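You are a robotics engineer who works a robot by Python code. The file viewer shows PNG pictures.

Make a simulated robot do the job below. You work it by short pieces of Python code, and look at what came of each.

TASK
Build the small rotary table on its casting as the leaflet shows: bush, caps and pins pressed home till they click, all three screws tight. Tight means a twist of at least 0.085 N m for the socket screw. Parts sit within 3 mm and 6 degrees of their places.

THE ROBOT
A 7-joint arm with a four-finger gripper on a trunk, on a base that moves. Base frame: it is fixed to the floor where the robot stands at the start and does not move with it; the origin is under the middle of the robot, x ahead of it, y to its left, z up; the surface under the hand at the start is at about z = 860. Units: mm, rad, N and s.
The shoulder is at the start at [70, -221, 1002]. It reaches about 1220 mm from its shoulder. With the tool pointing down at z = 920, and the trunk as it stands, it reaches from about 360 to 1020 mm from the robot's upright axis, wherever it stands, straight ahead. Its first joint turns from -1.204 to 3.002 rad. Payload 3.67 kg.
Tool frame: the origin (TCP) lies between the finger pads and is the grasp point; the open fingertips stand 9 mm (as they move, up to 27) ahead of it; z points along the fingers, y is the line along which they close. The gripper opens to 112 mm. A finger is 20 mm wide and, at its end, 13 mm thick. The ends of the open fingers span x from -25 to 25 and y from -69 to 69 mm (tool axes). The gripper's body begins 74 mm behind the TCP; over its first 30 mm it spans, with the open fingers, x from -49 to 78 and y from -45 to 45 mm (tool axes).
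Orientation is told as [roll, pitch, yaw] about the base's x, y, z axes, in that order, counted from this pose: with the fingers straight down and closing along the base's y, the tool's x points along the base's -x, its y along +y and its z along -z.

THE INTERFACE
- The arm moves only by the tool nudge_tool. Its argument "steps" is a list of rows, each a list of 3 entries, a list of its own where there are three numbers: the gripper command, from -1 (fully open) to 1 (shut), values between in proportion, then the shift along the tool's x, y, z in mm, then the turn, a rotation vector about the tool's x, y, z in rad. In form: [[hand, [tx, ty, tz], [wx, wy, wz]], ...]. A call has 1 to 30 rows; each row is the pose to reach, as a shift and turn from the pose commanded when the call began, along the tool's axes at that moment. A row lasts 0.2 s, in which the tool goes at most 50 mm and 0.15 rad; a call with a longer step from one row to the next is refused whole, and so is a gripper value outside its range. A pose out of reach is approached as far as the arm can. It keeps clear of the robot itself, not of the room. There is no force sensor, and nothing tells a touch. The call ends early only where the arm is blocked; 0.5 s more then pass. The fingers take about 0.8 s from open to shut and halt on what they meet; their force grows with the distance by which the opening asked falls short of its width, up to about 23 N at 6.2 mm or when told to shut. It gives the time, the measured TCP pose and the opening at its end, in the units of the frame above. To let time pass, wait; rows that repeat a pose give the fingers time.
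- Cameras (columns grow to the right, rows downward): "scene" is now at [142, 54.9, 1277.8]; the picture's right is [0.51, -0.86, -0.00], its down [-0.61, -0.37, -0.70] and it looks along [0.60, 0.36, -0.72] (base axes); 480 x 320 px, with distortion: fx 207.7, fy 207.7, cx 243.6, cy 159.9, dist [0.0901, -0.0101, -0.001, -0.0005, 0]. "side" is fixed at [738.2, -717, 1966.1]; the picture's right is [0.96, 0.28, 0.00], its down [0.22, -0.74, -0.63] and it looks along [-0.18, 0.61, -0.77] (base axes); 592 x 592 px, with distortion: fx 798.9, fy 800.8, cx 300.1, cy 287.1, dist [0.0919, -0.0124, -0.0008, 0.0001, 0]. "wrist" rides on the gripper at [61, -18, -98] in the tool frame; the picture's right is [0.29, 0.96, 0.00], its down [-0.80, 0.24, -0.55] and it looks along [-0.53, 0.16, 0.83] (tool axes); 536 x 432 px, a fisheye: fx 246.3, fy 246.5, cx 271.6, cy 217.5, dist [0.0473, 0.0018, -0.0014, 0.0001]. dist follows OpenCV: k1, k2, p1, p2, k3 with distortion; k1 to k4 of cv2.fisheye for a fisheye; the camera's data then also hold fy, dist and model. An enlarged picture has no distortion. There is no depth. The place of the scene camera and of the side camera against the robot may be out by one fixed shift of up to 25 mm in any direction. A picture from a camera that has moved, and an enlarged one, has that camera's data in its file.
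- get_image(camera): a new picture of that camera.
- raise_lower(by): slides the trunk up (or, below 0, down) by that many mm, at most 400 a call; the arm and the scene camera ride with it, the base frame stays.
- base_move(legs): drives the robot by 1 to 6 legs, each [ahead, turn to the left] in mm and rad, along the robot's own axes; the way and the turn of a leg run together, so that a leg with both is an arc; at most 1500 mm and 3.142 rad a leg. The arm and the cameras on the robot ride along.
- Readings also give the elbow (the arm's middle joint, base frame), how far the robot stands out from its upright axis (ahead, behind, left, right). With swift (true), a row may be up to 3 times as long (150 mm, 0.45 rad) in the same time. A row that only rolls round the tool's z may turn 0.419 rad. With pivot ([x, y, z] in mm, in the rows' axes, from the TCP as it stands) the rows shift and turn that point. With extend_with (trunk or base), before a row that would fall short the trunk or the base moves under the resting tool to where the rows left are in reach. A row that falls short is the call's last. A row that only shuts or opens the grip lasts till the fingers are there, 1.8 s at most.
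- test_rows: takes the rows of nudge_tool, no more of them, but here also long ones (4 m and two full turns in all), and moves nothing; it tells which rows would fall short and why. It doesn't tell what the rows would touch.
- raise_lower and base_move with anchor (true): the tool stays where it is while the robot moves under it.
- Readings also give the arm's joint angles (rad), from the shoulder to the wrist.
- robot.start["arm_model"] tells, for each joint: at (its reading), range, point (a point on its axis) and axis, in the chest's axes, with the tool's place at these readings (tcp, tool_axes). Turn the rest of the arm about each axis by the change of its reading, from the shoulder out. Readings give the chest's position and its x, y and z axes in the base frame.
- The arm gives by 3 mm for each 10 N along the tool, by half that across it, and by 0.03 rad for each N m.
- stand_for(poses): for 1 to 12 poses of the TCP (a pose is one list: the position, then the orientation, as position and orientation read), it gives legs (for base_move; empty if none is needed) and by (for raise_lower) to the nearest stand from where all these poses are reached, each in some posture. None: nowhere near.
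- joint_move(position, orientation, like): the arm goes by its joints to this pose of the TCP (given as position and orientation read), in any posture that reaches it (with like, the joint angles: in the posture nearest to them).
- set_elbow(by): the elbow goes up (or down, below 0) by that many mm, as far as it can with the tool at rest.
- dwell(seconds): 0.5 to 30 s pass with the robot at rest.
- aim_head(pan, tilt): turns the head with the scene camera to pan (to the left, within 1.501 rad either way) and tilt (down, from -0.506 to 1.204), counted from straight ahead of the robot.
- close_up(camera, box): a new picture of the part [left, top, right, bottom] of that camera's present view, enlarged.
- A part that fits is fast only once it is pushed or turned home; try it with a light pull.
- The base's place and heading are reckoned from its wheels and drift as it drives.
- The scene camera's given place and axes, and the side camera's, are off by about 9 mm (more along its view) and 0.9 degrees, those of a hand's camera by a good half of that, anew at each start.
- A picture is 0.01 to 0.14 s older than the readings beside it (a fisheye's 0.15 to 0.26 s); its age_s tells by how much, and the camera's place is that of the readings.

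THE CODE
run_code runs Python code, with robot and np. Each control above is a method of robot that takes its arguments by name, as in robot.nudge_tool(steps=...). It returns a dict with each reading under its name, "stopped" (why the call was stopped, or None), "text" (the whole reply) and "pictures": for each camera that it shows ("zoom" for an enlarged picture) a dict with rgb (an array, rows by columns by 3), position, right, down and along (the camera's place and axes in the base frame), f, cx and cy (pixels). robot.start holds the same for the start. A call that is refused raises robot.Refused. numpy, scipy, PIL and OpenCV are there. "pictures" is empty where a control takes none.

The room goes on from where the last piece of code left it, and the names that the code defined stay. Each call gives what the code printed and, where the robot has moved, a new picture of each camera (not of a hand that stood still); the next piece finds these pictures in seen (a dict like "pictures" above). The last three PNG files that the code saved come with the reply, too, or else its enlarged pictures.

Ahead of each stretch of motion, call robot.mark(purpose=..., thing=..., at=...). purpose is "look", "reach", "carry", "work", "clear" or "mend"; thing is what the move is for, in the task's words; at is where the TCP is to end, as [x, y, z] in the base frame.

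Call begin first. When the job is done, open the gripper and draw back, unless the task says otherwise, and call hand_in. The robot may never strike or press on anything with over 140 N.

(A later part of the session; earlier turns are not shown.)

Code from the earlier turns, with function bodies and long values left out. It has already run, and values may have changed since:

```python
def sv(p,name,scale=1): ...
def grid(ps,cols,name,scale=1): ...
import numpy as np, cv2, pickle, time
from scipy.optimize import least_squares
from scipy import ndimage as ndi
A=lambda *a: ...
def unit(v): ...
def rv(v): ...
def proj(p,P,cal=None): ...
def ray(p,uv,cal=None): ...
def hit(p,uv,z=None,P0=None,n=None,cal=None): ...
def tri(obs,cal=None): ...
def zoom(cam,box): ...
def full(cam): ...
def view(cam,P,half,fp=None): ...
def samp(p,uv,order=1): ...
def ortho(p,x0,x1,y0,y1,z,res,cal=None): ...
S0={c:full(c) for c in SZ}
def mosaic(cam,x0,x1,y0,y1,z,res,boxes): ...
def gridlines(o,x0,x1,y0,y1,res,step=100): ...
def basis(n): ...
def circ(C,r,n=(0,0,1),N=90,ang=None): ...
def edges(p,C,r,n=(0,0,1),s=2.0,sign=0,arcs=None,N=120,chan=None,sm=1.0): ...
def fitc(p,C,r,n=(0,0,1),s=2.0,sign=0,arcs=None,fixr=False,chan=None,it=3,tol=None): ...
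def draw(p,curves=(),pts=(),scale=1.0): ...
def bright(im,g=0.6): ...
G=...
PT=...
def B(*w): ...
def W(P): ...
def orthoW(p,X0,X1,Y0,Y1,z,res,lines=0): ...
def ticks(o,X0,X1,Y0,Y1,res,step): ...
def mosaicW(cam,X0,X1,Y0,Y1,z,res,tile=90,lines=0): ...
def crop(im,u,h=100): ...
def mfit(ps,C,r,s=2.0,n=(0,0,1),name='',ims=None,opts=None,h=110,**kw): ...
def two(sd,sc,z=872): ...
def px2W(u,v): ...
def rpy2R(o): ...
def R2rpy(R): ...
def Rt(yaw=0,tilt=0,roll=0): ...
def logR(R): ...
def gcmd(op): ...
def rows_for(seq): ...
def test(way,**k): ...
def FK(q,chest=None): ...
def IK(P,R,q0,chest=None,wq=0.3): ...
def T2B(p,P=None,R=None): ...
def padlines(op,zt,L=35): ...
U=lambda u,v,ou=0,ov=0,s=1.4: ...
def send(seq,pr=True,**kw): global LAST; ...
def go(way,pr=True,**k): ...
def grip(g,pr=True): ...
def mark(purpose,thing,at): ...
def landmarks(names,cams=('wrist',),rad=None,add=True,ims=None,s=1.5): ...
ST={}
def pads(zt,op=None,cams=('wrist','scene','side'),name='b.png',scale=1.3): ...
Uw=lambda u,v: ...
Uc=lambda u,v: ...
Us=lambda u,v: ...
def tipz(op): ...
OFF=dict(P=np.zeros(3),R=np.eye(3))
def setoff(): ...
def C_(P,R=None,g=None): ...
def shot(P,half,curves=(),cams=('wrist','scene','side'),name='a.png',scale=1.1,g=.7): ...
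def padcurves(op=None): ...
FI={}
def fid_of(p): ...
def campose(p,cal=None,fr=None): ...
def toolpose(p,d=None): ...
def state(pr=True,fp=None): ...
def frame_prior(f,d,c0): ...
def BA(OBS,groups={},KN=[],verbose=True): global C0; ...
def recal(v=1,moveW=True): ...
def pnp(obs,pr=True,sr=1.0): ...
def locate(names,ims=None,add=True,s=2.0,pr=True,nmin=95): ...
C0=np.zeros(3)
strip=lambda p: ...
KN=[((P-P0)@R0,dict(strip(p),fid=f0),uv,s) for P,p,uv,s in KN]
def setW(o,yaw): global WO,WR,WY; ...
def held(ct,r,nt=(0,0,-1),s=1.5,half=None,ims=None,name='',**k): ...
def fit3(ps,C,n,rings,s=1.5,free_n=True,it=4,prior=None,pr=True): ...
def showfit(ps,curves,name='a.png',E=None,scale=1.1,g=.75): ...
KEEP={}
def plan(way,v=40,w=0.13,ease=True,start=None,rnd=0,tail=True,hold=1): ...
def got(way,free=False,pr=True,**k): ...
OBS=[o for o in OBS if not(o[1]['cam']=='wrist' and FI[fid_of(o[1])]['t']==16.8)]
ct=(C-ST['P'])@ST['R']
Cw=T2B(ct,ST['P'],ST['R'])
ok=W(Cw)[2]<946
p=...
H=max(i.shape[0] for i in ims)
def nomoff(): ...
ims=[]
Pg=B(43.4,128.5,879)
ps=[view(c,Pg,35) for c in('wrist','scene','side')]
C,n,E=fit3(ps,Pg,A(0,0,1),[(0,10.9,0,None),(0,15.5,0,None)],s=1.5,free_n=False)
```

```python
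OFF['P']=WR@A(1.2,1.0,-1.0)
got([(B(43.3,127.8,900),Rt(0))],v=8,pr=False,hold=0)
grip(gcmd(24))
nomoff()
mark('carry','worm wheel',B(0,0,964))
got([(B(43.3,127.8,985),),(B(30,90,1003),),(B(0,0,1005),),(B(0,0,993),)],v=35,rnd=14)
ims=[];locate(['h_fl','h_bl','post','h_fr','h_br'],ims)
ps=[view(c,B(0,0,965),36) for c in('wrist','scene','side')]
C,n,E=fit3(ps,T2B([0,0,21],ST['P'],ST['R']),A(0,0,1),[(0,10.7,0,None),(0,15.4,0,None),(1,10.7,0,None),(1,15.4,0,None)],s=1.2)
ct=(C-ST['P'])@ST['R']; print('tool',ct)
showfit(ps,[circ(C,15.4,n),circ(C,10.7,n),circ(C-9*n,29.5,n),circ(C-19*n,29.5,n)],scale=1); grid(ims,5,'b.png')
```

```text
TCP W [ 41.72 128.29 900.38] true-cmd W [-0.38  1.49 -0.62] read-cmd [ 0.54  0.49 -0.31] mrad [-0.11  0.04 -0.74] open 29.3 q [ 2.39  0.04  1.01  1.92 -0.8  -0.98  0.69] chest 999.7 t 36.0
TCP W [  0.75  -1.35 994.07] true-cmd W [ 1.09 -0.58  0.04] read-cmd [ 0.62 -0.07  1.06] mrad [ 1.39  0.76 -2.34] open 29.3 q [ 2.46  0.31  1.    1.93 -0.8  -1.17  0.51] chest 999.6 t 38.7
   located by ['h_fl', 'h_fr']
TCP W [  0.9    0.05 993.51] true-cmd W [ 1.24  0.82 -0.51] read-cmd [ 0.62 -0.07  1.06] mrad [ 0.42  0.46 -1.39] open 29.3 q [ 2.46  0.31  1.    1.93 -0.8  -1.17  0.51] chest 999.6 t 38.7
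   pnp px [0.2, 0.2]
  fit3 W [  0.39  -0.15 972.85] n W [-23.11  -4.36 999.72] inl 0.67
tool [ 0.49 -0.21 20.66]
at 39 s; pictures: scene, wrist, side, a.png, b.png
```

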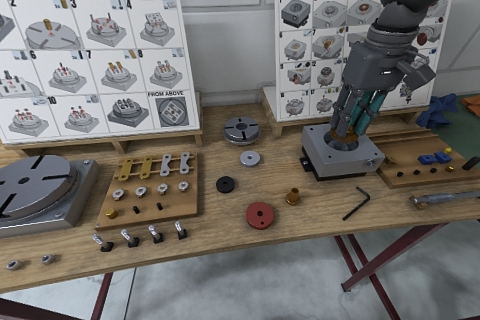

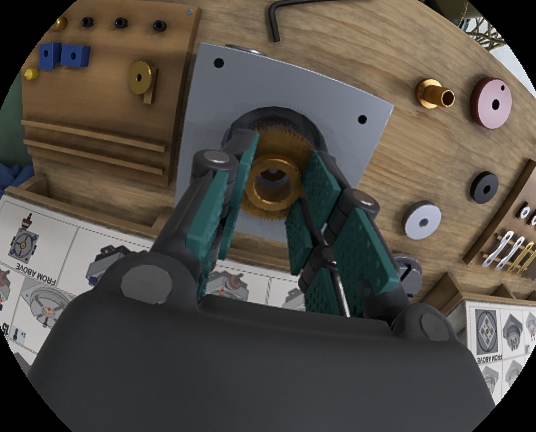

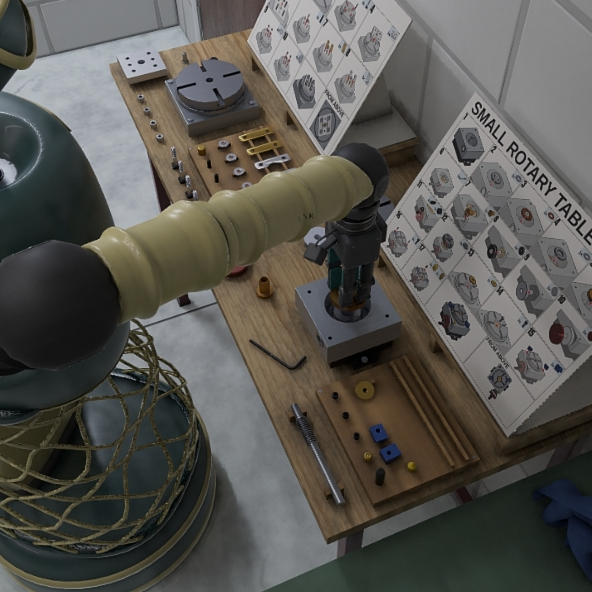

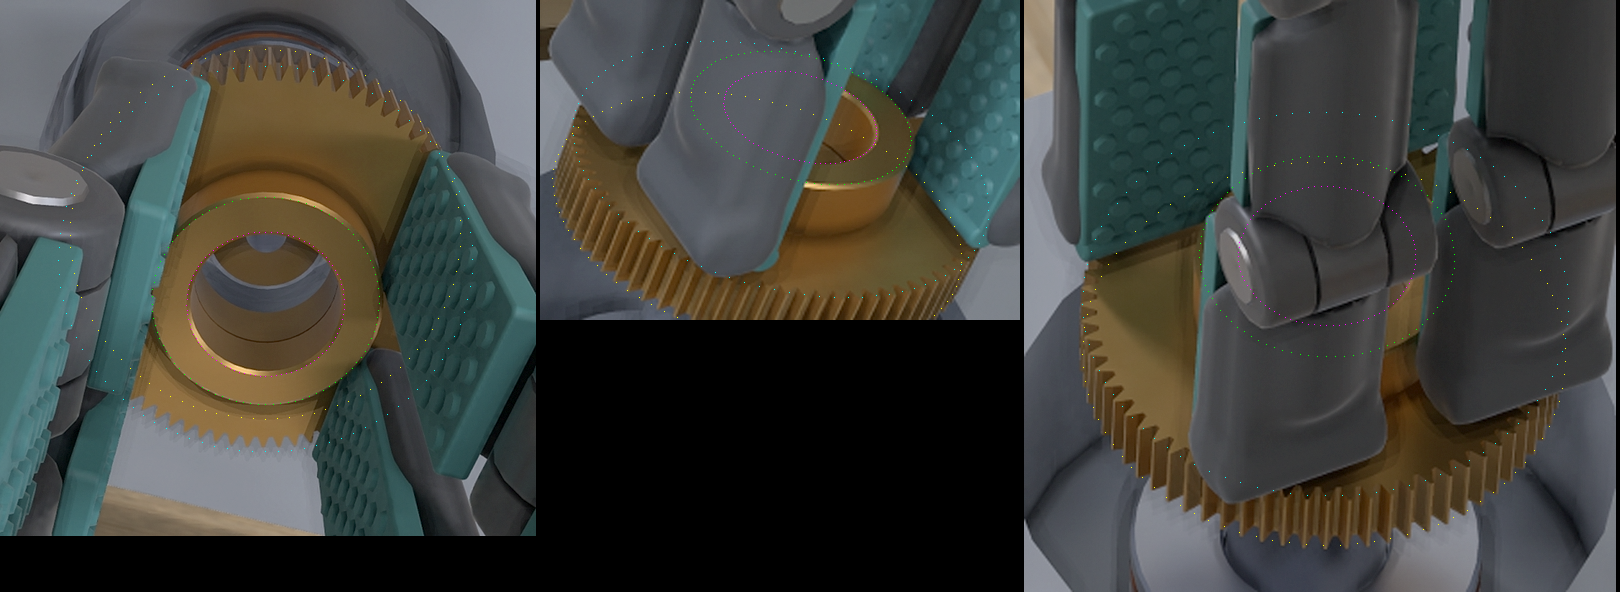

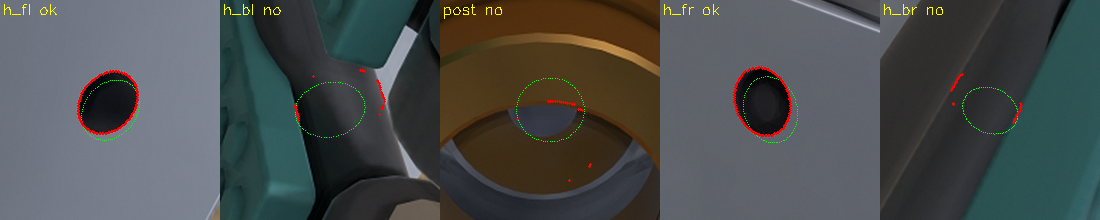

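```python
PT['bush']=B(-102,125,875)
for k,P,h in(('bush',PT['bush'],35),('red',PT['red'],45),('black',PT['black'],40),('dial',B(68,205,872),40)): KEEP[k]=view('wrist',P,h)
setoff()
got([(B(0.3,0.2,989.5),Rt(0)),(B(0.3,0.2,984),Rt(8))],v=2,w=.05,hold=0,tail=False,pr=False)
got([(B(0.4,0.2,964.3),Rt(22))],v=5,w=.06)
locate(['h_fl','h_fr','h_br','h_bl','post']); FI[ST['fid']]['free']=False
Cw=T2B(ct,ST['P'],ST['R']); print('hub top',W(Cw))
ps=[view(c,B(0,0,940),36) for c in('wrist','scene','side')]
showfit(ps,[circ(Cw,15.4),circ(Cw,10.7),circ(B(0,0,948),8.9)],scale=1)
```

```text
TCP W [ -0.49  -2.64 963.72] true-cmd W [ 0.35 -2.02 -1.08] read-cmd [ 1.67 -1.45 -0.62] mrad [ 1.13  0.28 -2.76] open 29.3 q [ 2.38  0.34  1.04  1.96 -0.9  -1.17  0.2 ] chest 1000.2 t 41.6
   located by ['h_fl', 'h_fr', 'h_br', 'h_bl', 'post']
TCP W [ -0.08   0.15 964.02] true-cmd W [ 0.77  0.77 -0.79] read-cmd [ 1.67 -1.45 -0.62] mrad [  0.31  -0.16 -10.74] open 29.3 q [ 2.38  0.34  1.04  1.96 -0.9  -1.17  0.2 ] chest 1000.2 t 41.6
   pnp px [1.0, 1.5, 0.5, 0.3, 0.9]
hub top [ -0.45  -0.23 943.36]
at 42 s; pictures: scene, wrist, side, a.png
```

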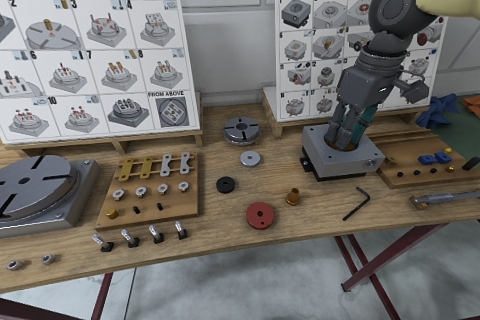

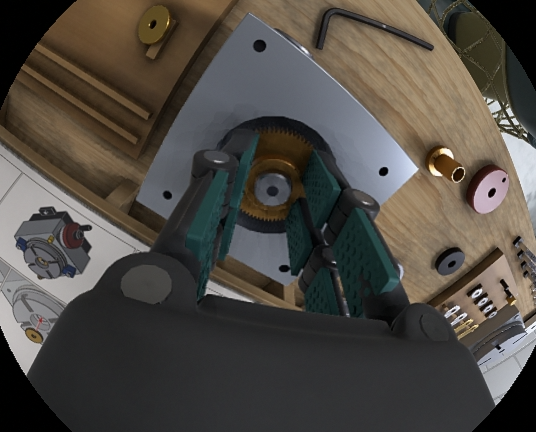

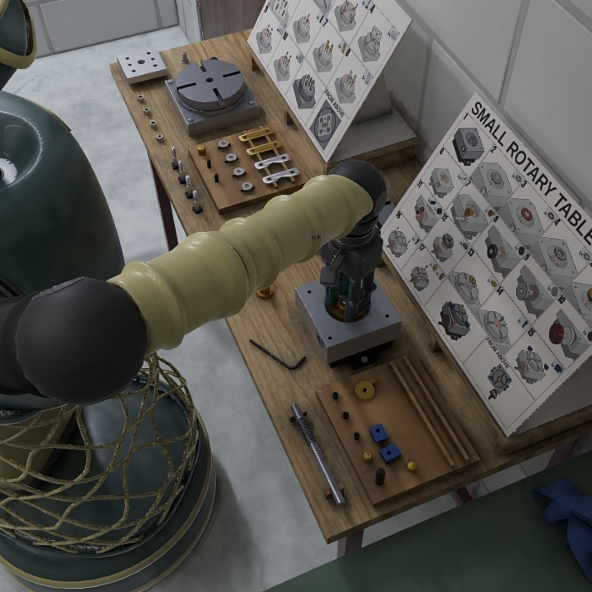

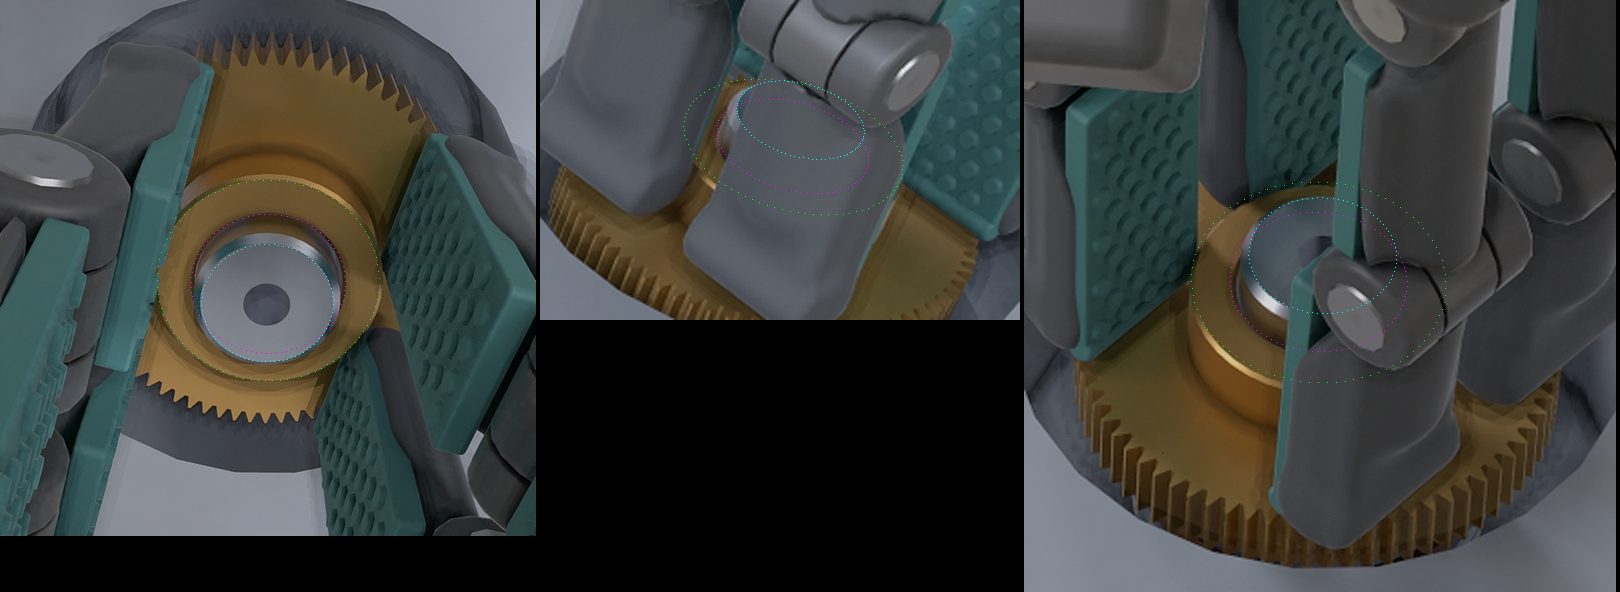

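```python
OBS=[o for o in OBS if not(o[1]['cam']=='wrist' and fid_of(o[1])==ST['fid'])]
mark('clear','worm wheel',B(0,0,964))
grip(gcmd(40))
locate(['h_fl','h_fr','h_br','h_bl','post','red'])
recal()
p=view('wrist',B(0,0,934),30)
C,n,E=fit3([p],B(0,0,934),A(0,0,1),[(0,15.4,0,None)],s=1.2,free_n=False,prior=.5)
ps=[view(c,B(-66,-38,921),22) for c in('scene','side')]
nx=WR@A(-1,0,0)
for q in ps:
    for r in (9,10,13):
        f=fitc(q,B(-66,-38,921),r,nx,s=1.5); print(q['cam'],r,None if f is None else (W(f['C']),round(f['r'],2),f['n']))
ims=[draw(dict(q,rgb=bright(q['rgb'],.7)),[circ(B(-66,-38,921),r,nx) for r in(9,13)],scale=1.4) for q in ps]+[draw(p,[circ(C,15.4)])]
H=max(i.shape[0] for i in ims); sv(np.hstack([np.pad(i,((0,H-i.shape[0]),(0,0),(0,0))) for i in ims[:2]]),'a.png'); sv(ims[2],'b.png')
```

```text
TCP W [ -0.66  -2.9  963.73] true-cmd W [ 0.19 -2.28 -1.08] read-cmd [ 1.55 -1.74 -0.62] mrad [ 0.93  0.09 -2.94] open 40.1 q [ 2.38  0.34  1.04  1.96 -0.9  -1.17  0.2 ] chest 1000.2 t 42.2
   located by ['h_fl', 'h_fr', 'h_br', 'h_bl', 'post', 'red']
TCP W [ -0.08  -0.3  963.17] true-cmd W [ 0.77  0.32 -1.64] read-cmd [ 1.55 -1.74 -0.62] mrad [-0.31 -1.08 -2.15] open 40.1 q [ 2.38  0.34  1.04  1.96 -0.9  -1.17  0.2 ] chest 1000.2 t 42.2
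   pnp px [0.7, 0.6, 0.5, 0.1, 0.2, 0.1]
scene [-0.67 -0.16  0.1 ] [ 3.91  0.16 25.06] +- [0.04 0.06 0.06] [0.67 0.5  0.72]
side [-0.4  -0.43  0.22] [8.92 8.16 8.35] +- [0.05 0.07 0.07] [1.57 1.18 1.77]
wrist [-0.09 -0.44  0.12] [-0.18  3.79 -0.57] +- [0.05 0.06 0.08] [0.19 0.24 0.38]
C0 [ 0.54  0.43 -0.89] {'cl': 888.02, 'riv': 875.28, 'top': 935.26} rms mm 0.027 worst [('h_fr', 'scene', 0.08), ('h_bl', 'scene', 0.06), ('red', 'wrist', 0.06), ('h_bl', 'wrist', 0.05)]
W [591.59  58.75  -0.74] 39.404131435070944
  fit3 W [ -1.42  -1.38 938.87] n W [   0.    0. 1000.] inl 0.62
scene 9 (array([-66.  , -38.24, 921.26]), np.float64(9.44), 88)
scene 10 (array([-66.  , -38.78, 920.66]), np.float64(10.01), 99)
scene 13 (array([-66.  , -38.78, 920.66]), np.float64(13.52), 101)
side 9 (array([-66.  , -36.27, 919.68]), np.float64(8.77), 57)
side 10 (array([-66.  , -36.15, 919.59]), np.float64(9.41), 62)
side 13 (array([-66.  , -36.73, 921.41]), np.float64(12.96), 50)
at 42 s; pictures: scene, wrist, side, a.png, b.png
```

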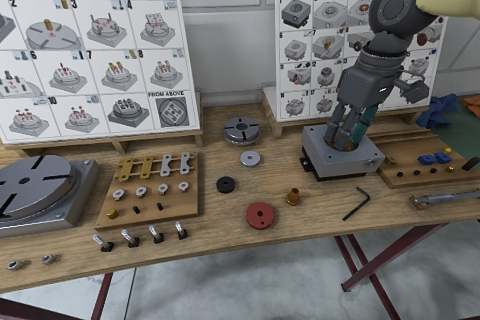

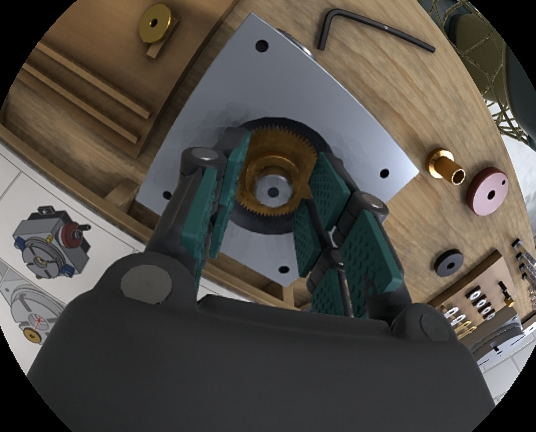

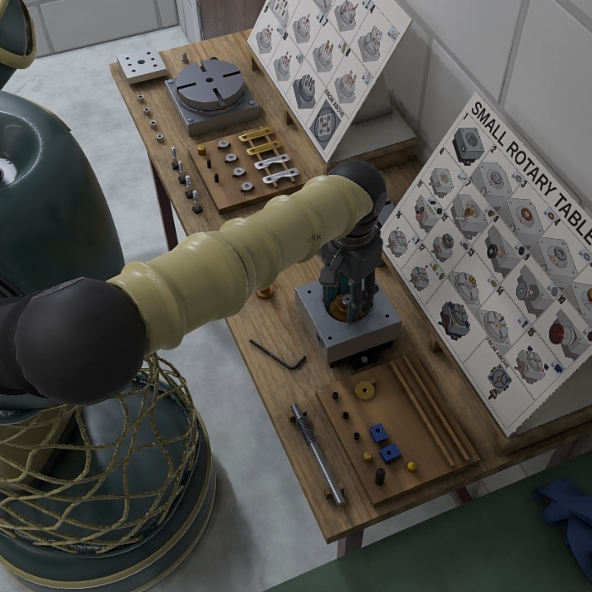

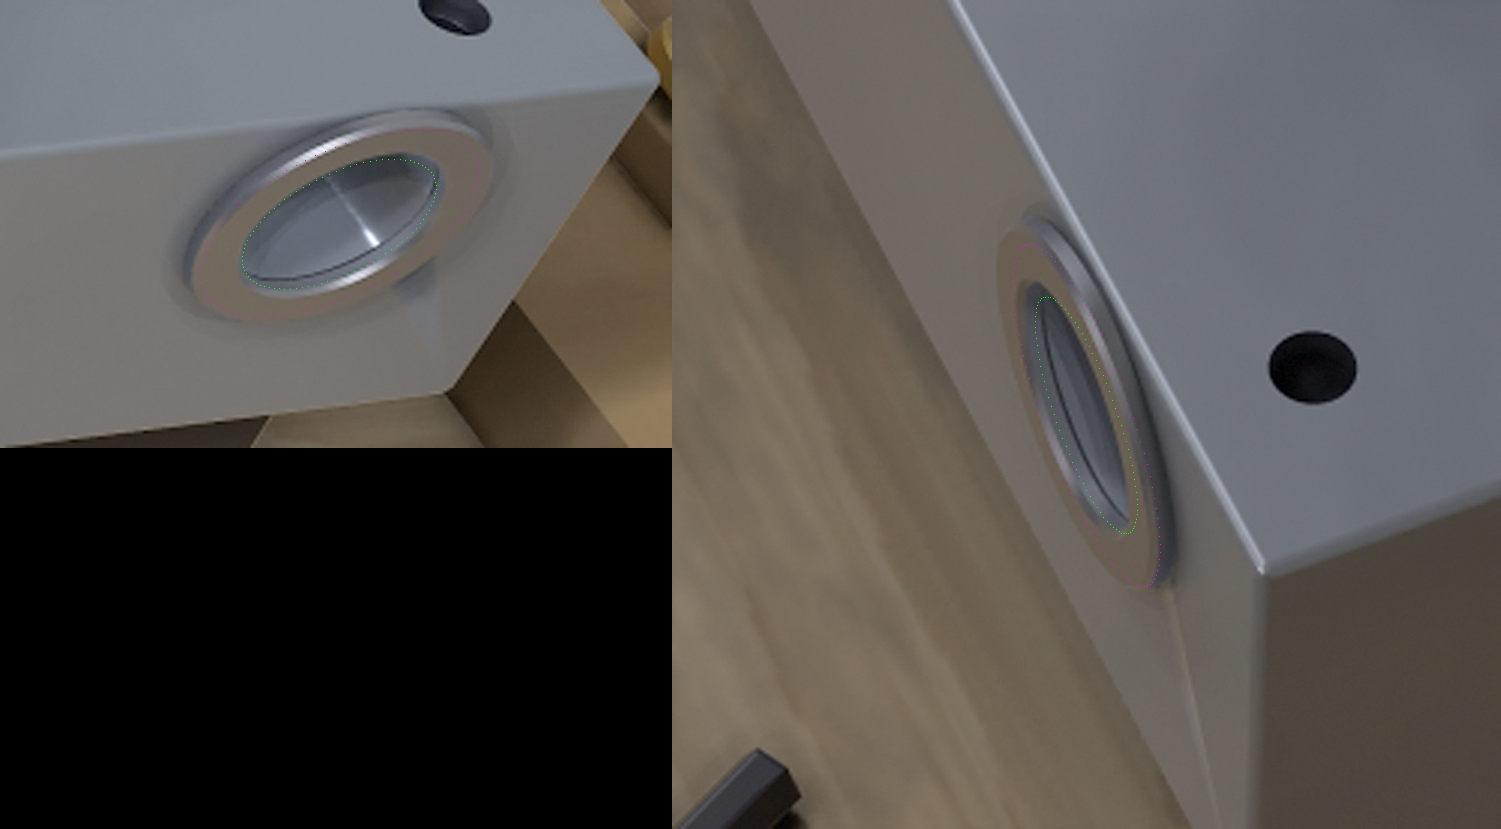

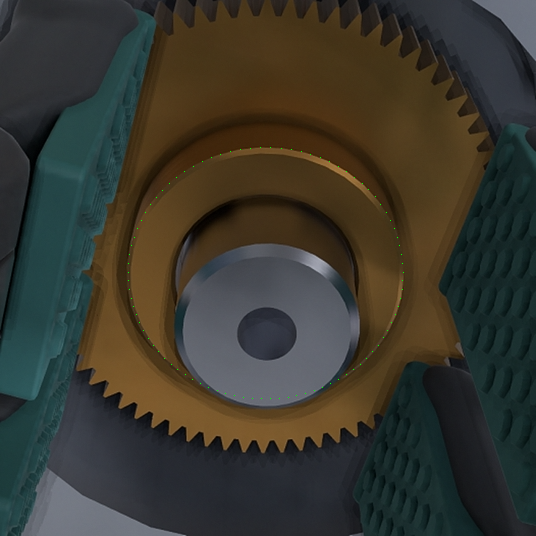

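```python
lib10=r'''
def linefit(p,P1,P2,r,s=1.5,N=40,sides=(-1,1),chan=None):
    "silhouette edge pixels of a cylinder P1-P2 of radius r"
    R,t=campose(p); a=unit(P2-P1); out=[]
    for sg in sides:
        Q=np.linspace(P1,P2,N); e=sg*unit(np.cross(a,Q-t)); rs=np.linspace(r-s,r+s,61)
        uv=proj(p,Q[:,None,:]+rs[None,:,None]*e[:,None,:]); im=samp(p,uv); bad=np.isnan(im).any((1,2)); im=np.nan_to_num(im)
        if chan is not None: im=(im@A(chan))[...,None]
        k=np.linalg.norm(uv[N//2,1]-uv[N//2,0]); g=ndi.gaussian_filter1d(im,max(1.0/k,1),axis=1,order=1,mode='nearest'); g=ndi.uniform_filter1d(g,3,axis=0)
        G=np.linalg.norm(g,axis=2); i=G.argmax(1); ok=(~bad)&(i>1)&(i<59)
        out.append(uv[np.arange(N),i][ok])
    return np.concatenate(out)
def cylfit(ps,P1,P2,segs,s=1.5,it=3,pr=True,sig=5.):
    "segs: (picture index, from, to (mm from P1), radius[, sides]); gives new P1, P2"
    P1=A(P1); P2=A(P2); I1,I2=P1.copy(),P2.copy()
    for k in range(it):
        a=unit(P2-P1); b,c=basis(a); E=[(ps[g[0]],g[3],0,linefit(ps[g[0]],P1+g[1]*a,P1+g[2]*a,g[3],s,sides=g[4] if len(g)>4 else(-1,1))) for g in segs]
        un=lambda x:(P1+x[0]*b+x[1]*c,P2+x[2]*b+x[3]*c)
        def res(x):
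            q1,q2=un(x); o=[]
            for p,r,_,uv in E:
                if len(uv)==0: continue
                t,d=ray(p,uv); m=unit(np.cross(d,q2-q1)); o.append((abs(m@(q1-t))-r)/.1)
            return np.concatenate(o+[(q1-I1)/sig,(q2-I2)/sig])
        o=least_squares(res,np.zeros(4),loss='cauchy',f_scale=3 if k==0 else 1.2); P1,P2=un(o.x); s=max(s*.55,.5)
    if pr: print('  cyl W',W(P1),W(P2),'dir',unit(P2-P1)@WR*1000,'inl %.2f'%np.mean(abs(o.fun)<1.5))
    return P1,P2,E
def sil(p,P1,P2,r,N=60):
    R,t=campose(p); Q=np.linspace(P1,P2,N); e=unit(np.cross(unit(P2-P1),Q-t)); return np.concatenate([Q+r*e,Q-r*e])
def row(ims,name):
    H=max(i.shape[0] for i in ims); sv(np.hstack([np.pad(i,((0,H-i.shape[0]),(0,4),(0,0))) for i in ims]),name)
def br(p,g=.7): return dict(p,rgb=bright(p['rgb'],g))
'''
open('lib10.py','w').write(lib10); exec(lib10)
C,n,E=fit3(ps,B(-66.6,-38,921.4),nx,[(0,10,0,None),(0,13.5,0,None),(1,10,0,None),(1,13.5,0,None)],s=.6,free_n=False)
BORE=C.copy()
row([draw(br(q),[circ(C,r,nx) for r in(10,13.5)],scale=1.3) for q in ps],'a.png')
S1,S2=B(-139,-104,876),B(-139,-280,876)
qs=[view('side',(S1+S2)/2,100),view('scene',B(-139,-170,876),110)]
P1,P2,E=cylfit(qs,S1,S2,[(0,2,10,6),(0,80,140,6),(0,165,173,6),(1,80,130,6)],s=2)
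a=unit(P2-P1)
row([draw(br(q),[sil(q,P1,P2,6),circ(P1,6,a),circ(P2,6,a),circ(P1+26*a,8.5,a),circ(P1+74*a,8.5,a)],scale=1.7) for q in qs],'b.png')
```

```text
fit3 W [-66.76 -37.89 921.6 ] n W [-1000.     0.     0.] inl 0.82
  cyl W [-138.71 -104.    874.57] [-139.24 -280.    876.99] dir [  -2.99 -999.9    13.76] inl 0.68
at 42 s; pictures: a.png, b.png
```

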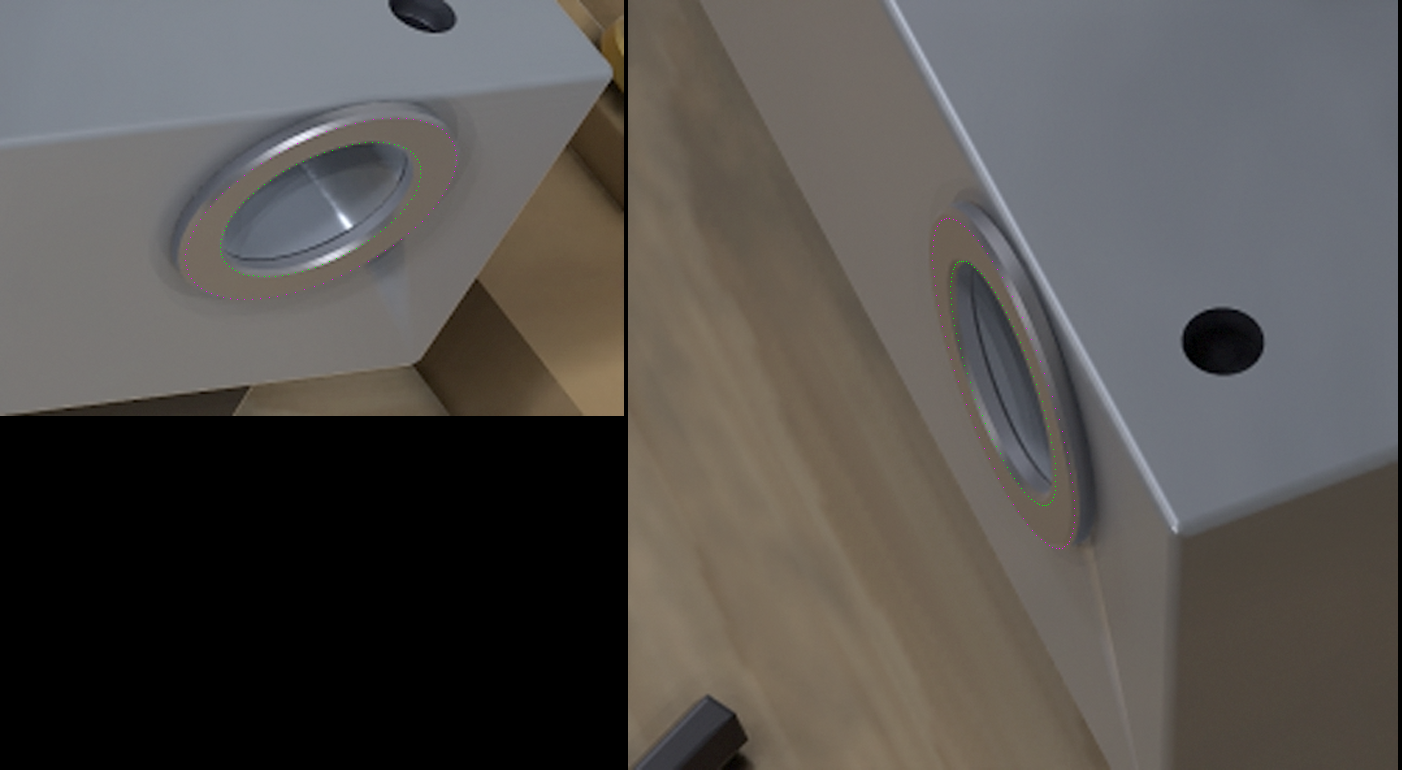

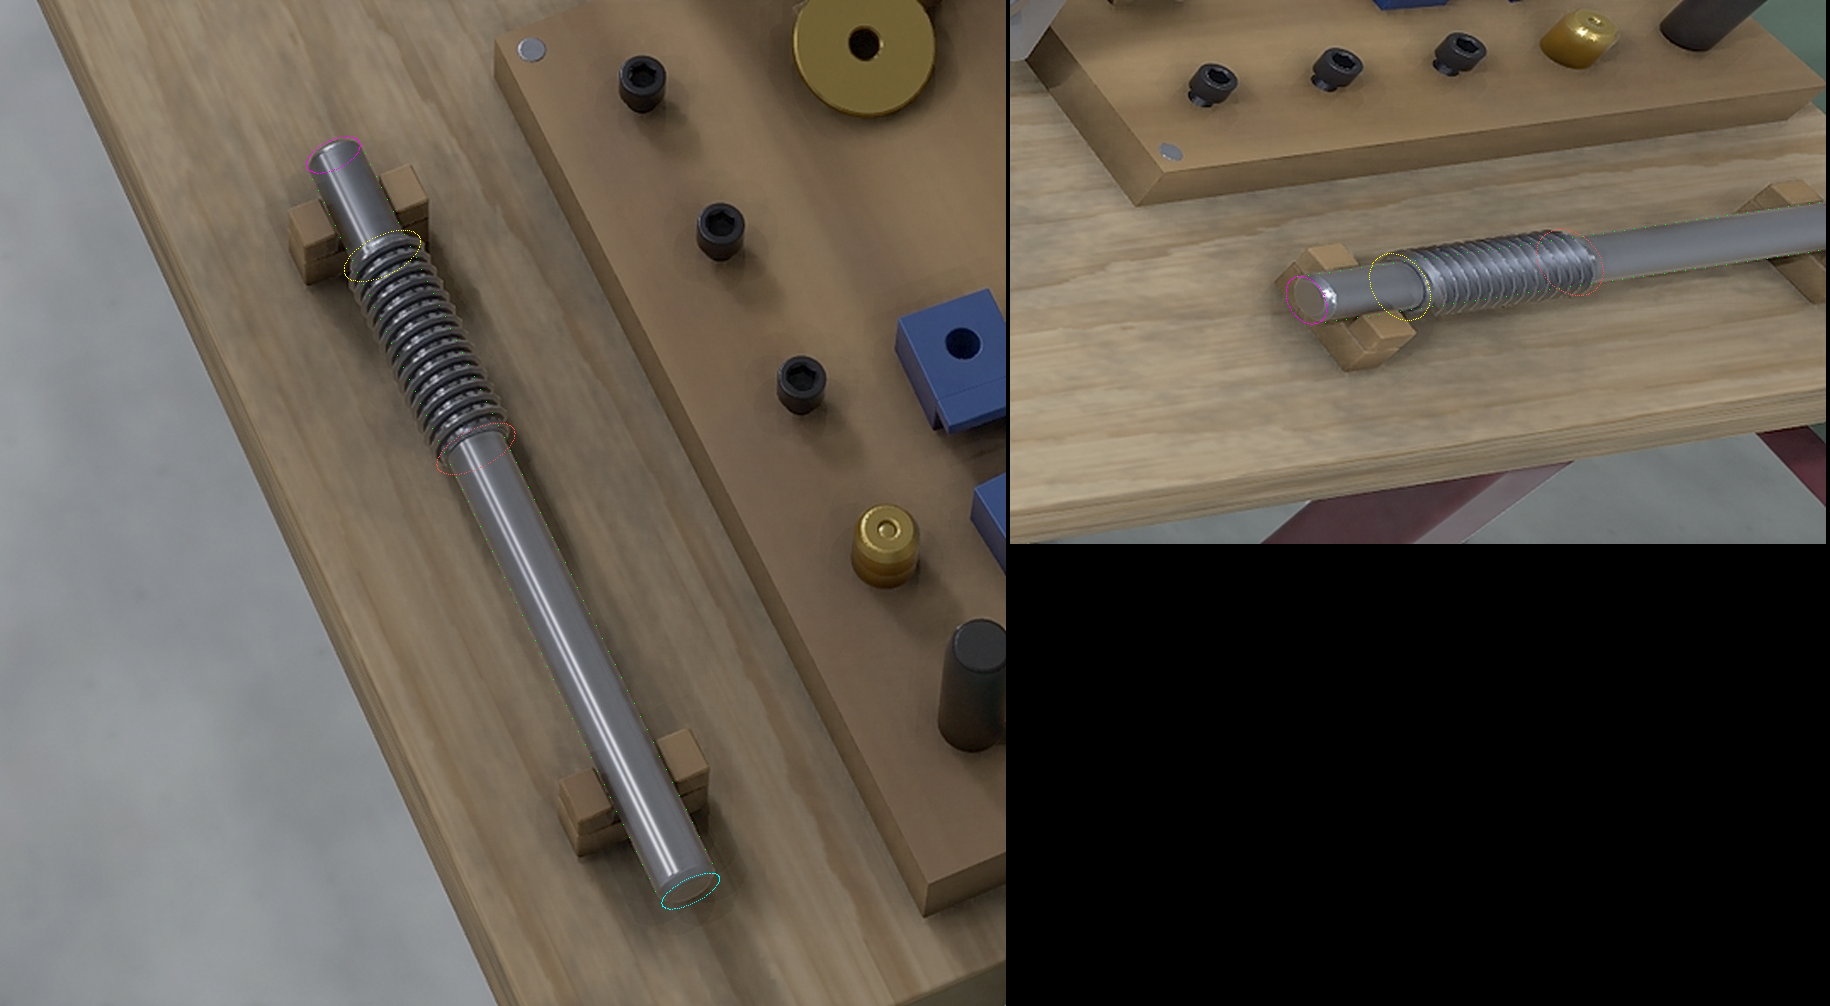

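```python
nomoff()
mark('reach','worm shaft',B(-139,-222,892))
way=[(B(0,0,995),None,gcmd(38)),(B(-139,-205,975),Rt(85),gcmd(30)),(B(-139,-222,945),Rt(90)),(B(-139,-222,916),)]
print(test([C_(*q) for q in way if len(q)>1 and q[1] is not None]))
got(way,v=40,rnd=16)
ims=[];locate(['riv1','h_fr','h_br','post','h_fl'],ims,nmin=85)
qs=[view('wrist',B(-139,-222,876),75),view('side',(S1+S2)/2,100)]
P1,P2,E=cylfit(qs,S1,S2,[(0,80,140,6),(0,163,173,6),(1,2,10,6),(1,165,173,6)],s=2,sig=1)
row([draw(br(q),[sil(q,P1,P2,6),circ(P1,6,a),circ(P2,6,a)]+padcurves(),scale=1.3) for q in qs],'a.png')
p=view('side',B(0,0,934),36); q=view('scene',B(0,0,934),36)
C,n,E=fit3([p,q],B(0,0,934),A(0,0,1),[(0,15.5,0,[(180,0)]),(1,15.5,0,[(100,260)])],s=1.2,free_n=False,prior=.5)
row([draw(br(x),[circ(B(0,0,934),15.5),circ(B(0,0,927),30)]) for x in(p,q)],'b.png')
```

```text
every row is in reach
TCP W [-138.26 -223.04  916.16] true-cmd W [ 1.27 -0.62 -0.72] read-cmd [ 0.4  -0.2  -0.45] mrad [ 0.33  0.41 -0.55] open 29.5 q [ 2.23  0.87  1.05  2.08 -1.2  -1.4  -1.2 ] chest 1001.6 t 46.0
   located by ['h_br']
TCP W [-139.32 -222.36  915.61] true-cmd W [ 0.22  0.06 -1.28] read-cmd [ 0.4  -0.2  -0.45] mrad [-0.38  1.48  0.47] open 29.5 q [ 2.23  0.87  1.05  2.08 -1.2  -1.4  -1.2 ] chest 1001.6 t 46.0
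   pnp px [0.1]
  cyl W [-139.13 -104.    872.86] [-138.98 -280.    875.8 ] dir [   0.89 -999.86   16.69] inl 0.80
  fit3 W [  0.23  -0.52 934.56] n W [   0.    0. 1000.] inl 0.69
at 46 s; pictures: scene, wrist, side, a.png, b.png
```

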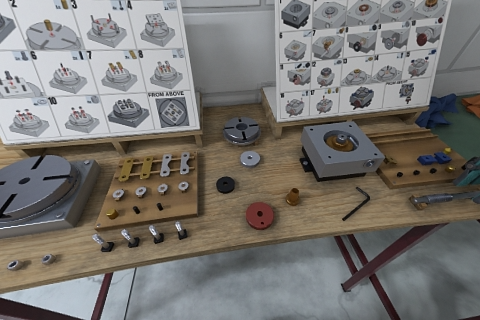

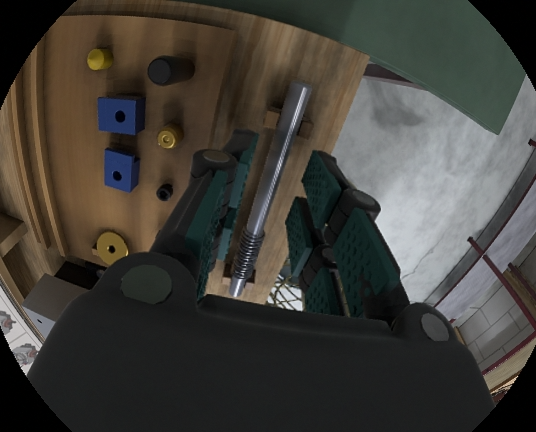

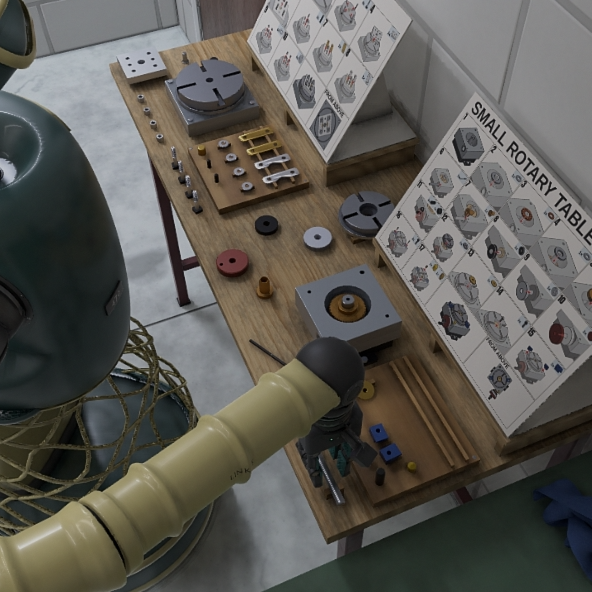

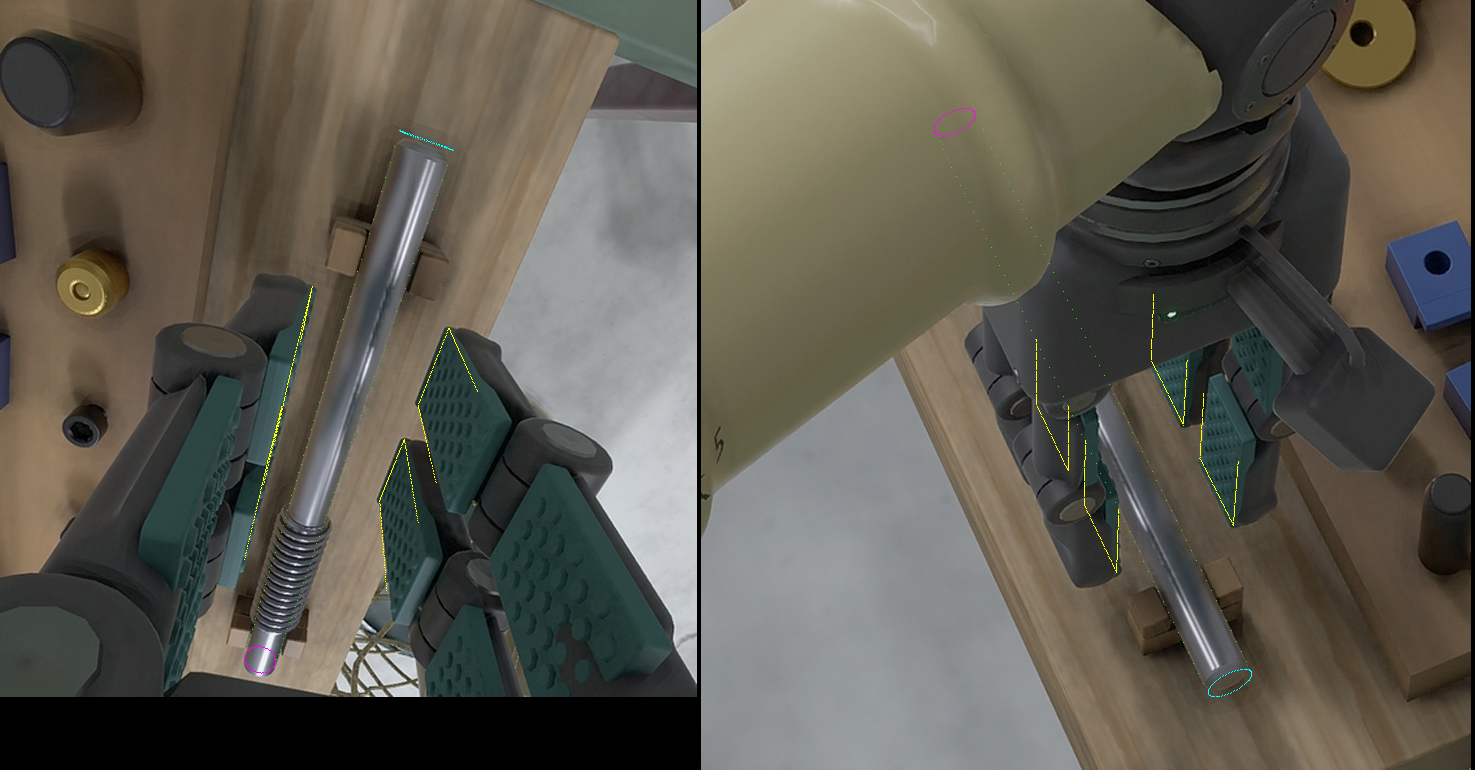

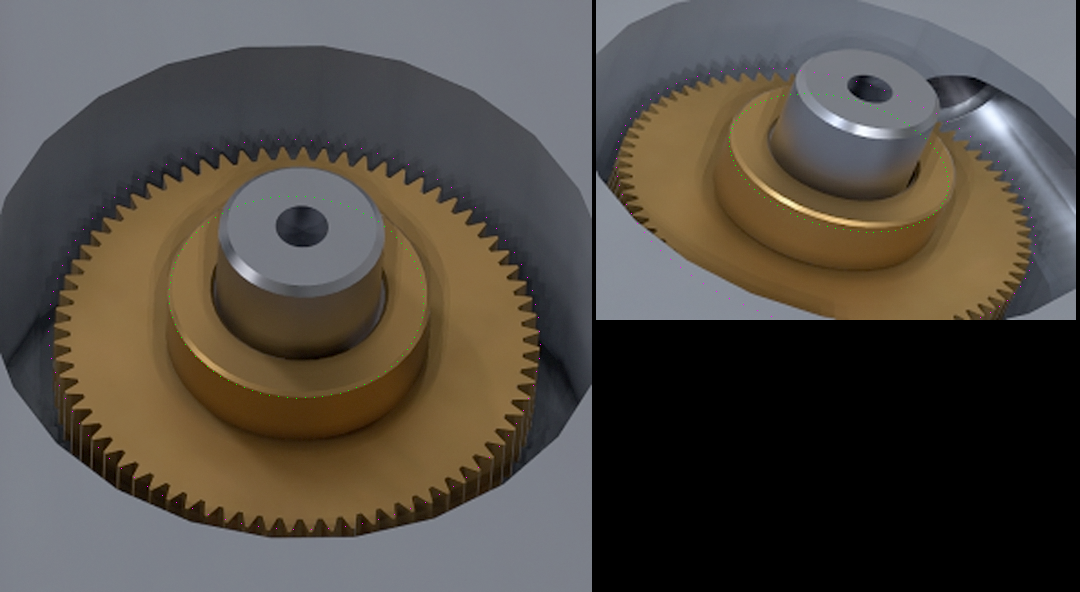

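```python
for uv in[(327,270),(352,276),(334,229),(410,281),(437,289),(447,261),(424,145)]: print(W(hit(qs[0],U(*uv,0,0,1.3),z=B(0,0,877)[2])))
KEEP['cl_b']=view('wrist',B(-45,-222,885),42); KEEP['handle']=view('wrist',B(-75,-270,895),22); KEEP['ptr']=view('wrist',B(-22,-270,885),18); KEEP['oil']=view('wrist',B(-75,-232,885),18)
grid([bright(KEEP[k]['rgb'],.7) for k in('cl_b','handle','ptr','oil')],4,'b.png',.85)
```

```text
[-125.93 -248.99  877.  ]
[-131.96 -249.36  877.  ]
[-125.09 -258.    877.  ]
[-145.48 -252.18  877.  ]
[-152.3  -252.27  877.  ]
[-152.19 -258.87  877.  ]
[-138.8  -279.05  877.  ]
at 46 s; pictures: b.png
```

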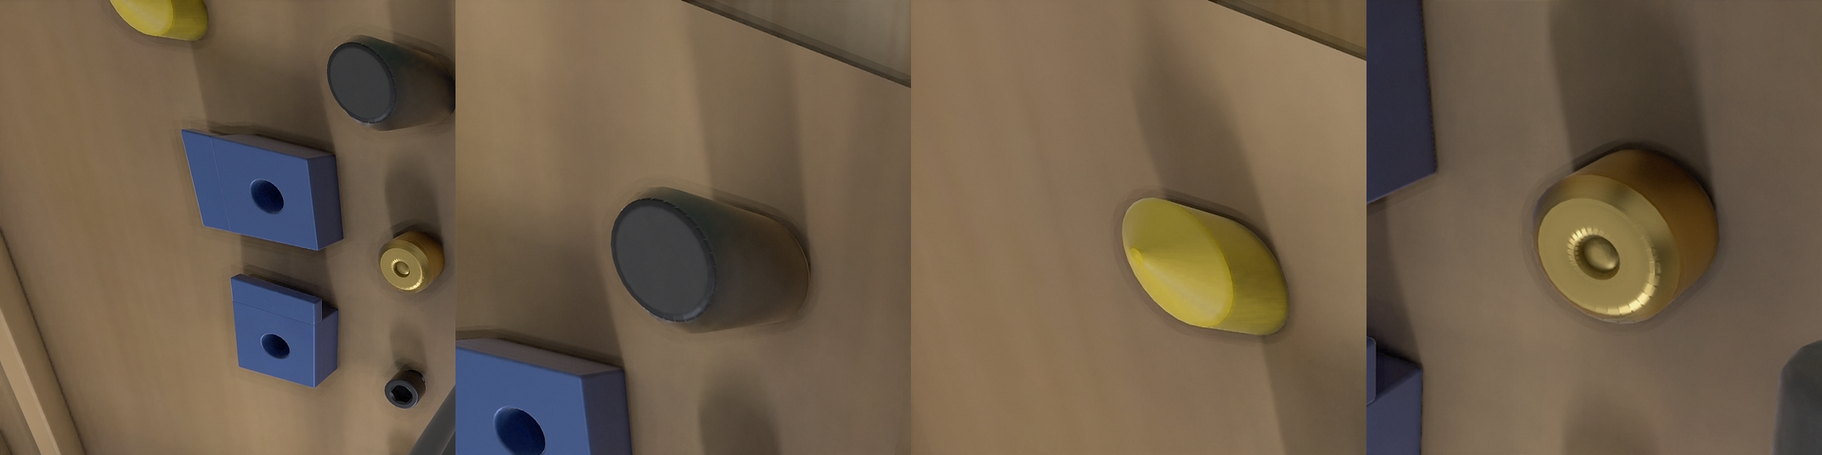

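```python
got([(B(-139,-220.5,905),Rt(90)),(B(-139,-220.5,892.5),)],v=10,pr=False,hold=0,rnd=4)
grip(1.0)
mark('carry','worm shaft',B(-94,-38,937.6))
got([(B(-139,-220.5,938),),(B(-185,-130,940),Rt(45)),(B(-202,-38,938),Rt(0)),(B(-195,-38,938),)],v=30,w=.11,rnd=12)
ims=[];locate(['h_fr','h_fl','riv1','post','h_br','h_bl'],ims,nmin=85)
T1,T2=T2B([-116,0,17],ST['P'],ST['R']),T2B([58,0,17],ST['P'],ST['R'])
qs=[view('wrist',T2B([-10,0,17],ST['P'],ST['R']),85),view('scene',T2B([-60,0,17],ST['P'],ST['R']),85),view('side',T2B([-40,0,17],ST['P'],ST['R']),100)]
a=unit(T2-T1)
row([draw(br(q),[sil(q,T1,T2,6),circ(T1,6,a),circ(T2,6,a),circ(BORE,10,nx)],scale=1.1) for q in qs],'a.png')
```

```text
TCP W [-138.54 -219.8   893.52] true-cmd W [1.   1.12 0.13] read-cmd [ 1.3   1.44 -1.65] mrad [2.51 1.64 0.61] open 11.6 q [ 2.21  0.87  1.03  2.09 -1.23 -1.36 -1.18] chest 1001.6 t 47.8
TCP W [-195.06  -37.67  937.63] true-cmd W [ 0.48  0.76 -1.25] read-cmd [-0.01  1.39 -1.15] mrad [-3.07 -2.49 -3.66] open 11.6 q [ 2.52  0.67  0.96  2.38 -1.   -1.15  0.67] chest 1002.9 t 52.3
   located by []
TCP W [-195.19  -37.58  937.79] true-cmd W [ 0.35  0.85 -1.1 ] read-cmd [-0.01  1.39 -1.15] mrad [-2.59 -1.95 -2.71] open 11.6 q [ 2.52  0.67  0.96  2.38 -1.   -1.15  0.67] chest 1002.9 t 52.3
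   pnp px []
at 52 s; pictures: scene, wrist, side, a.png
```

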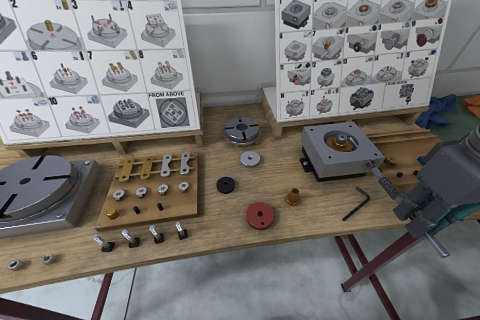

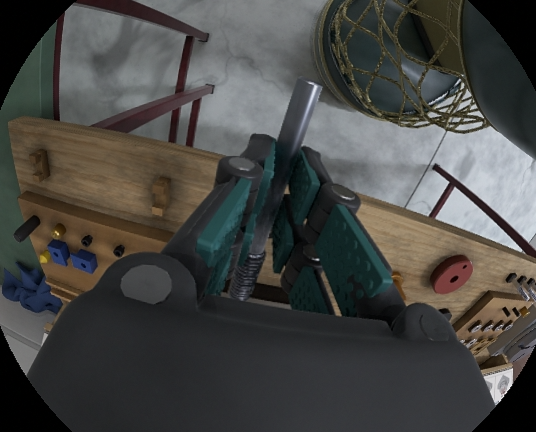

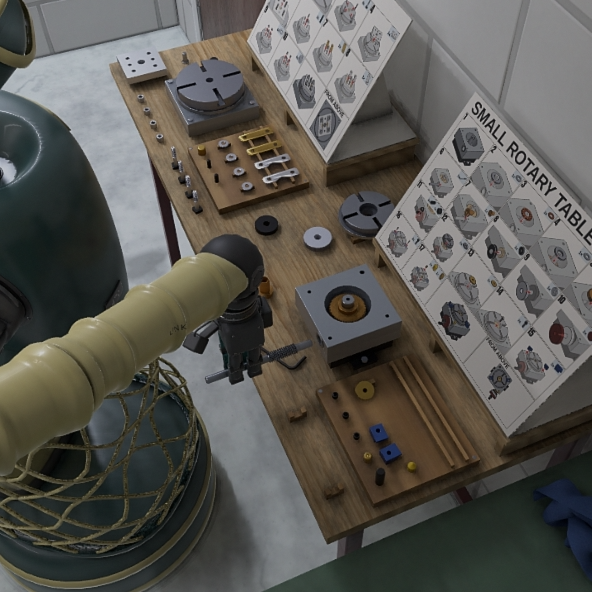

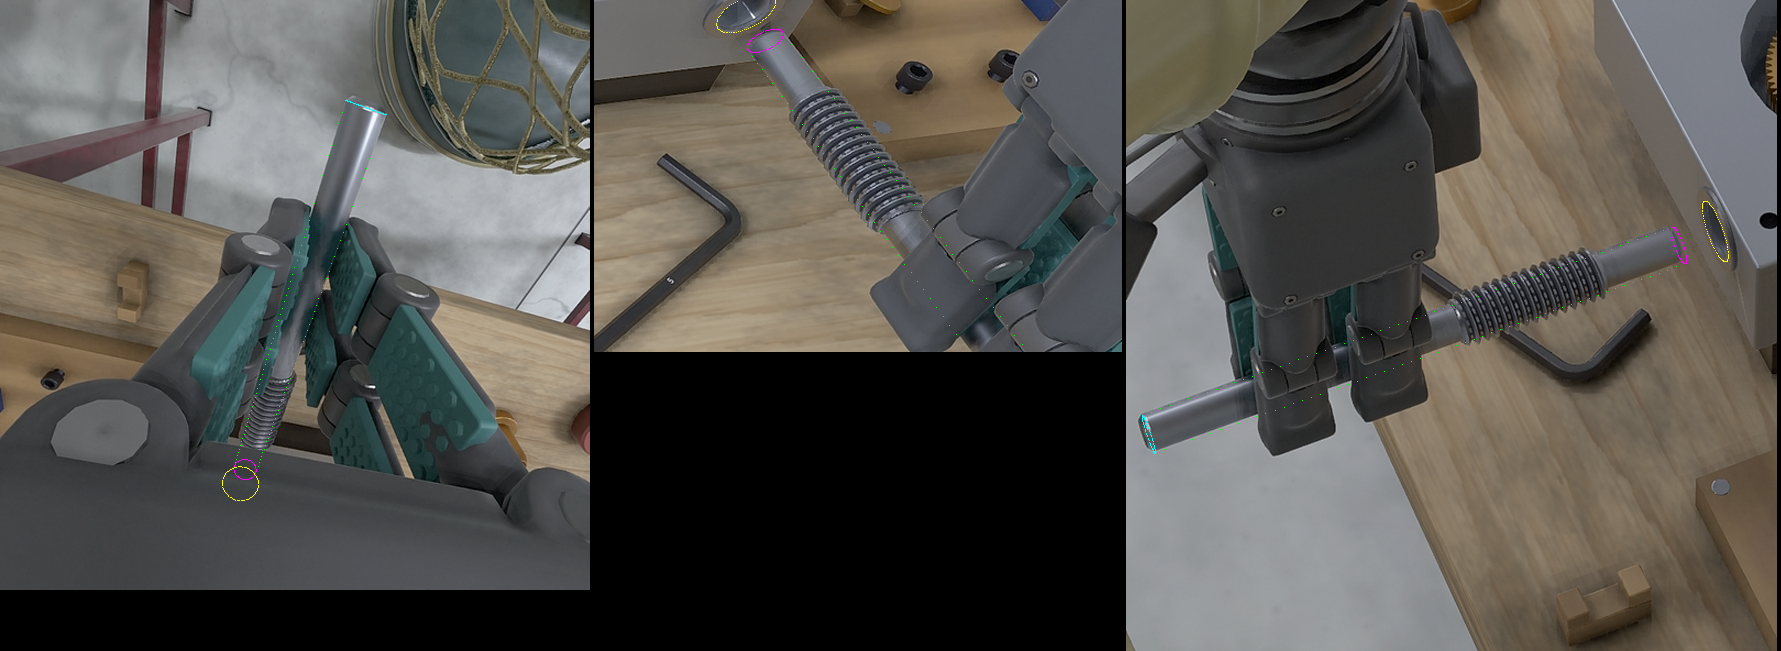

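```python
qs=[view('scene',T1+12*a,30),view('scene',T2-15*a,35),view('side',T1+12*a,30),view('side',T2-15*a,35)]
P1,P2,E=cylfit(qs,T1,T2,[(0,3,24,6),(1,150,172,6),(2,3,24,6),(3,150,172,6)],s=2,it=4)
a=unit(P2-P1)
grid([draw(br(q),[sil(q,P1,P2,6,200),circ(P1,5,a),circ(P2,5,a),circ(BORE,10,nx)],scale=1) for q in qs],2,'a.png')
print('tool',(P1-ST['P'])@ST['R'],(P2-ST['P'])@ST['R'])
```

```text
cyl W [-79.16 -37.42 921.74] [-253.16  -37.53  921.78] dir [-1000.      -0.64     0.22] inl 0.85
tool [-116.      0.52   16.28] [58.   -0.07 15.9 ]
at 52 s; pictures: a.png
```

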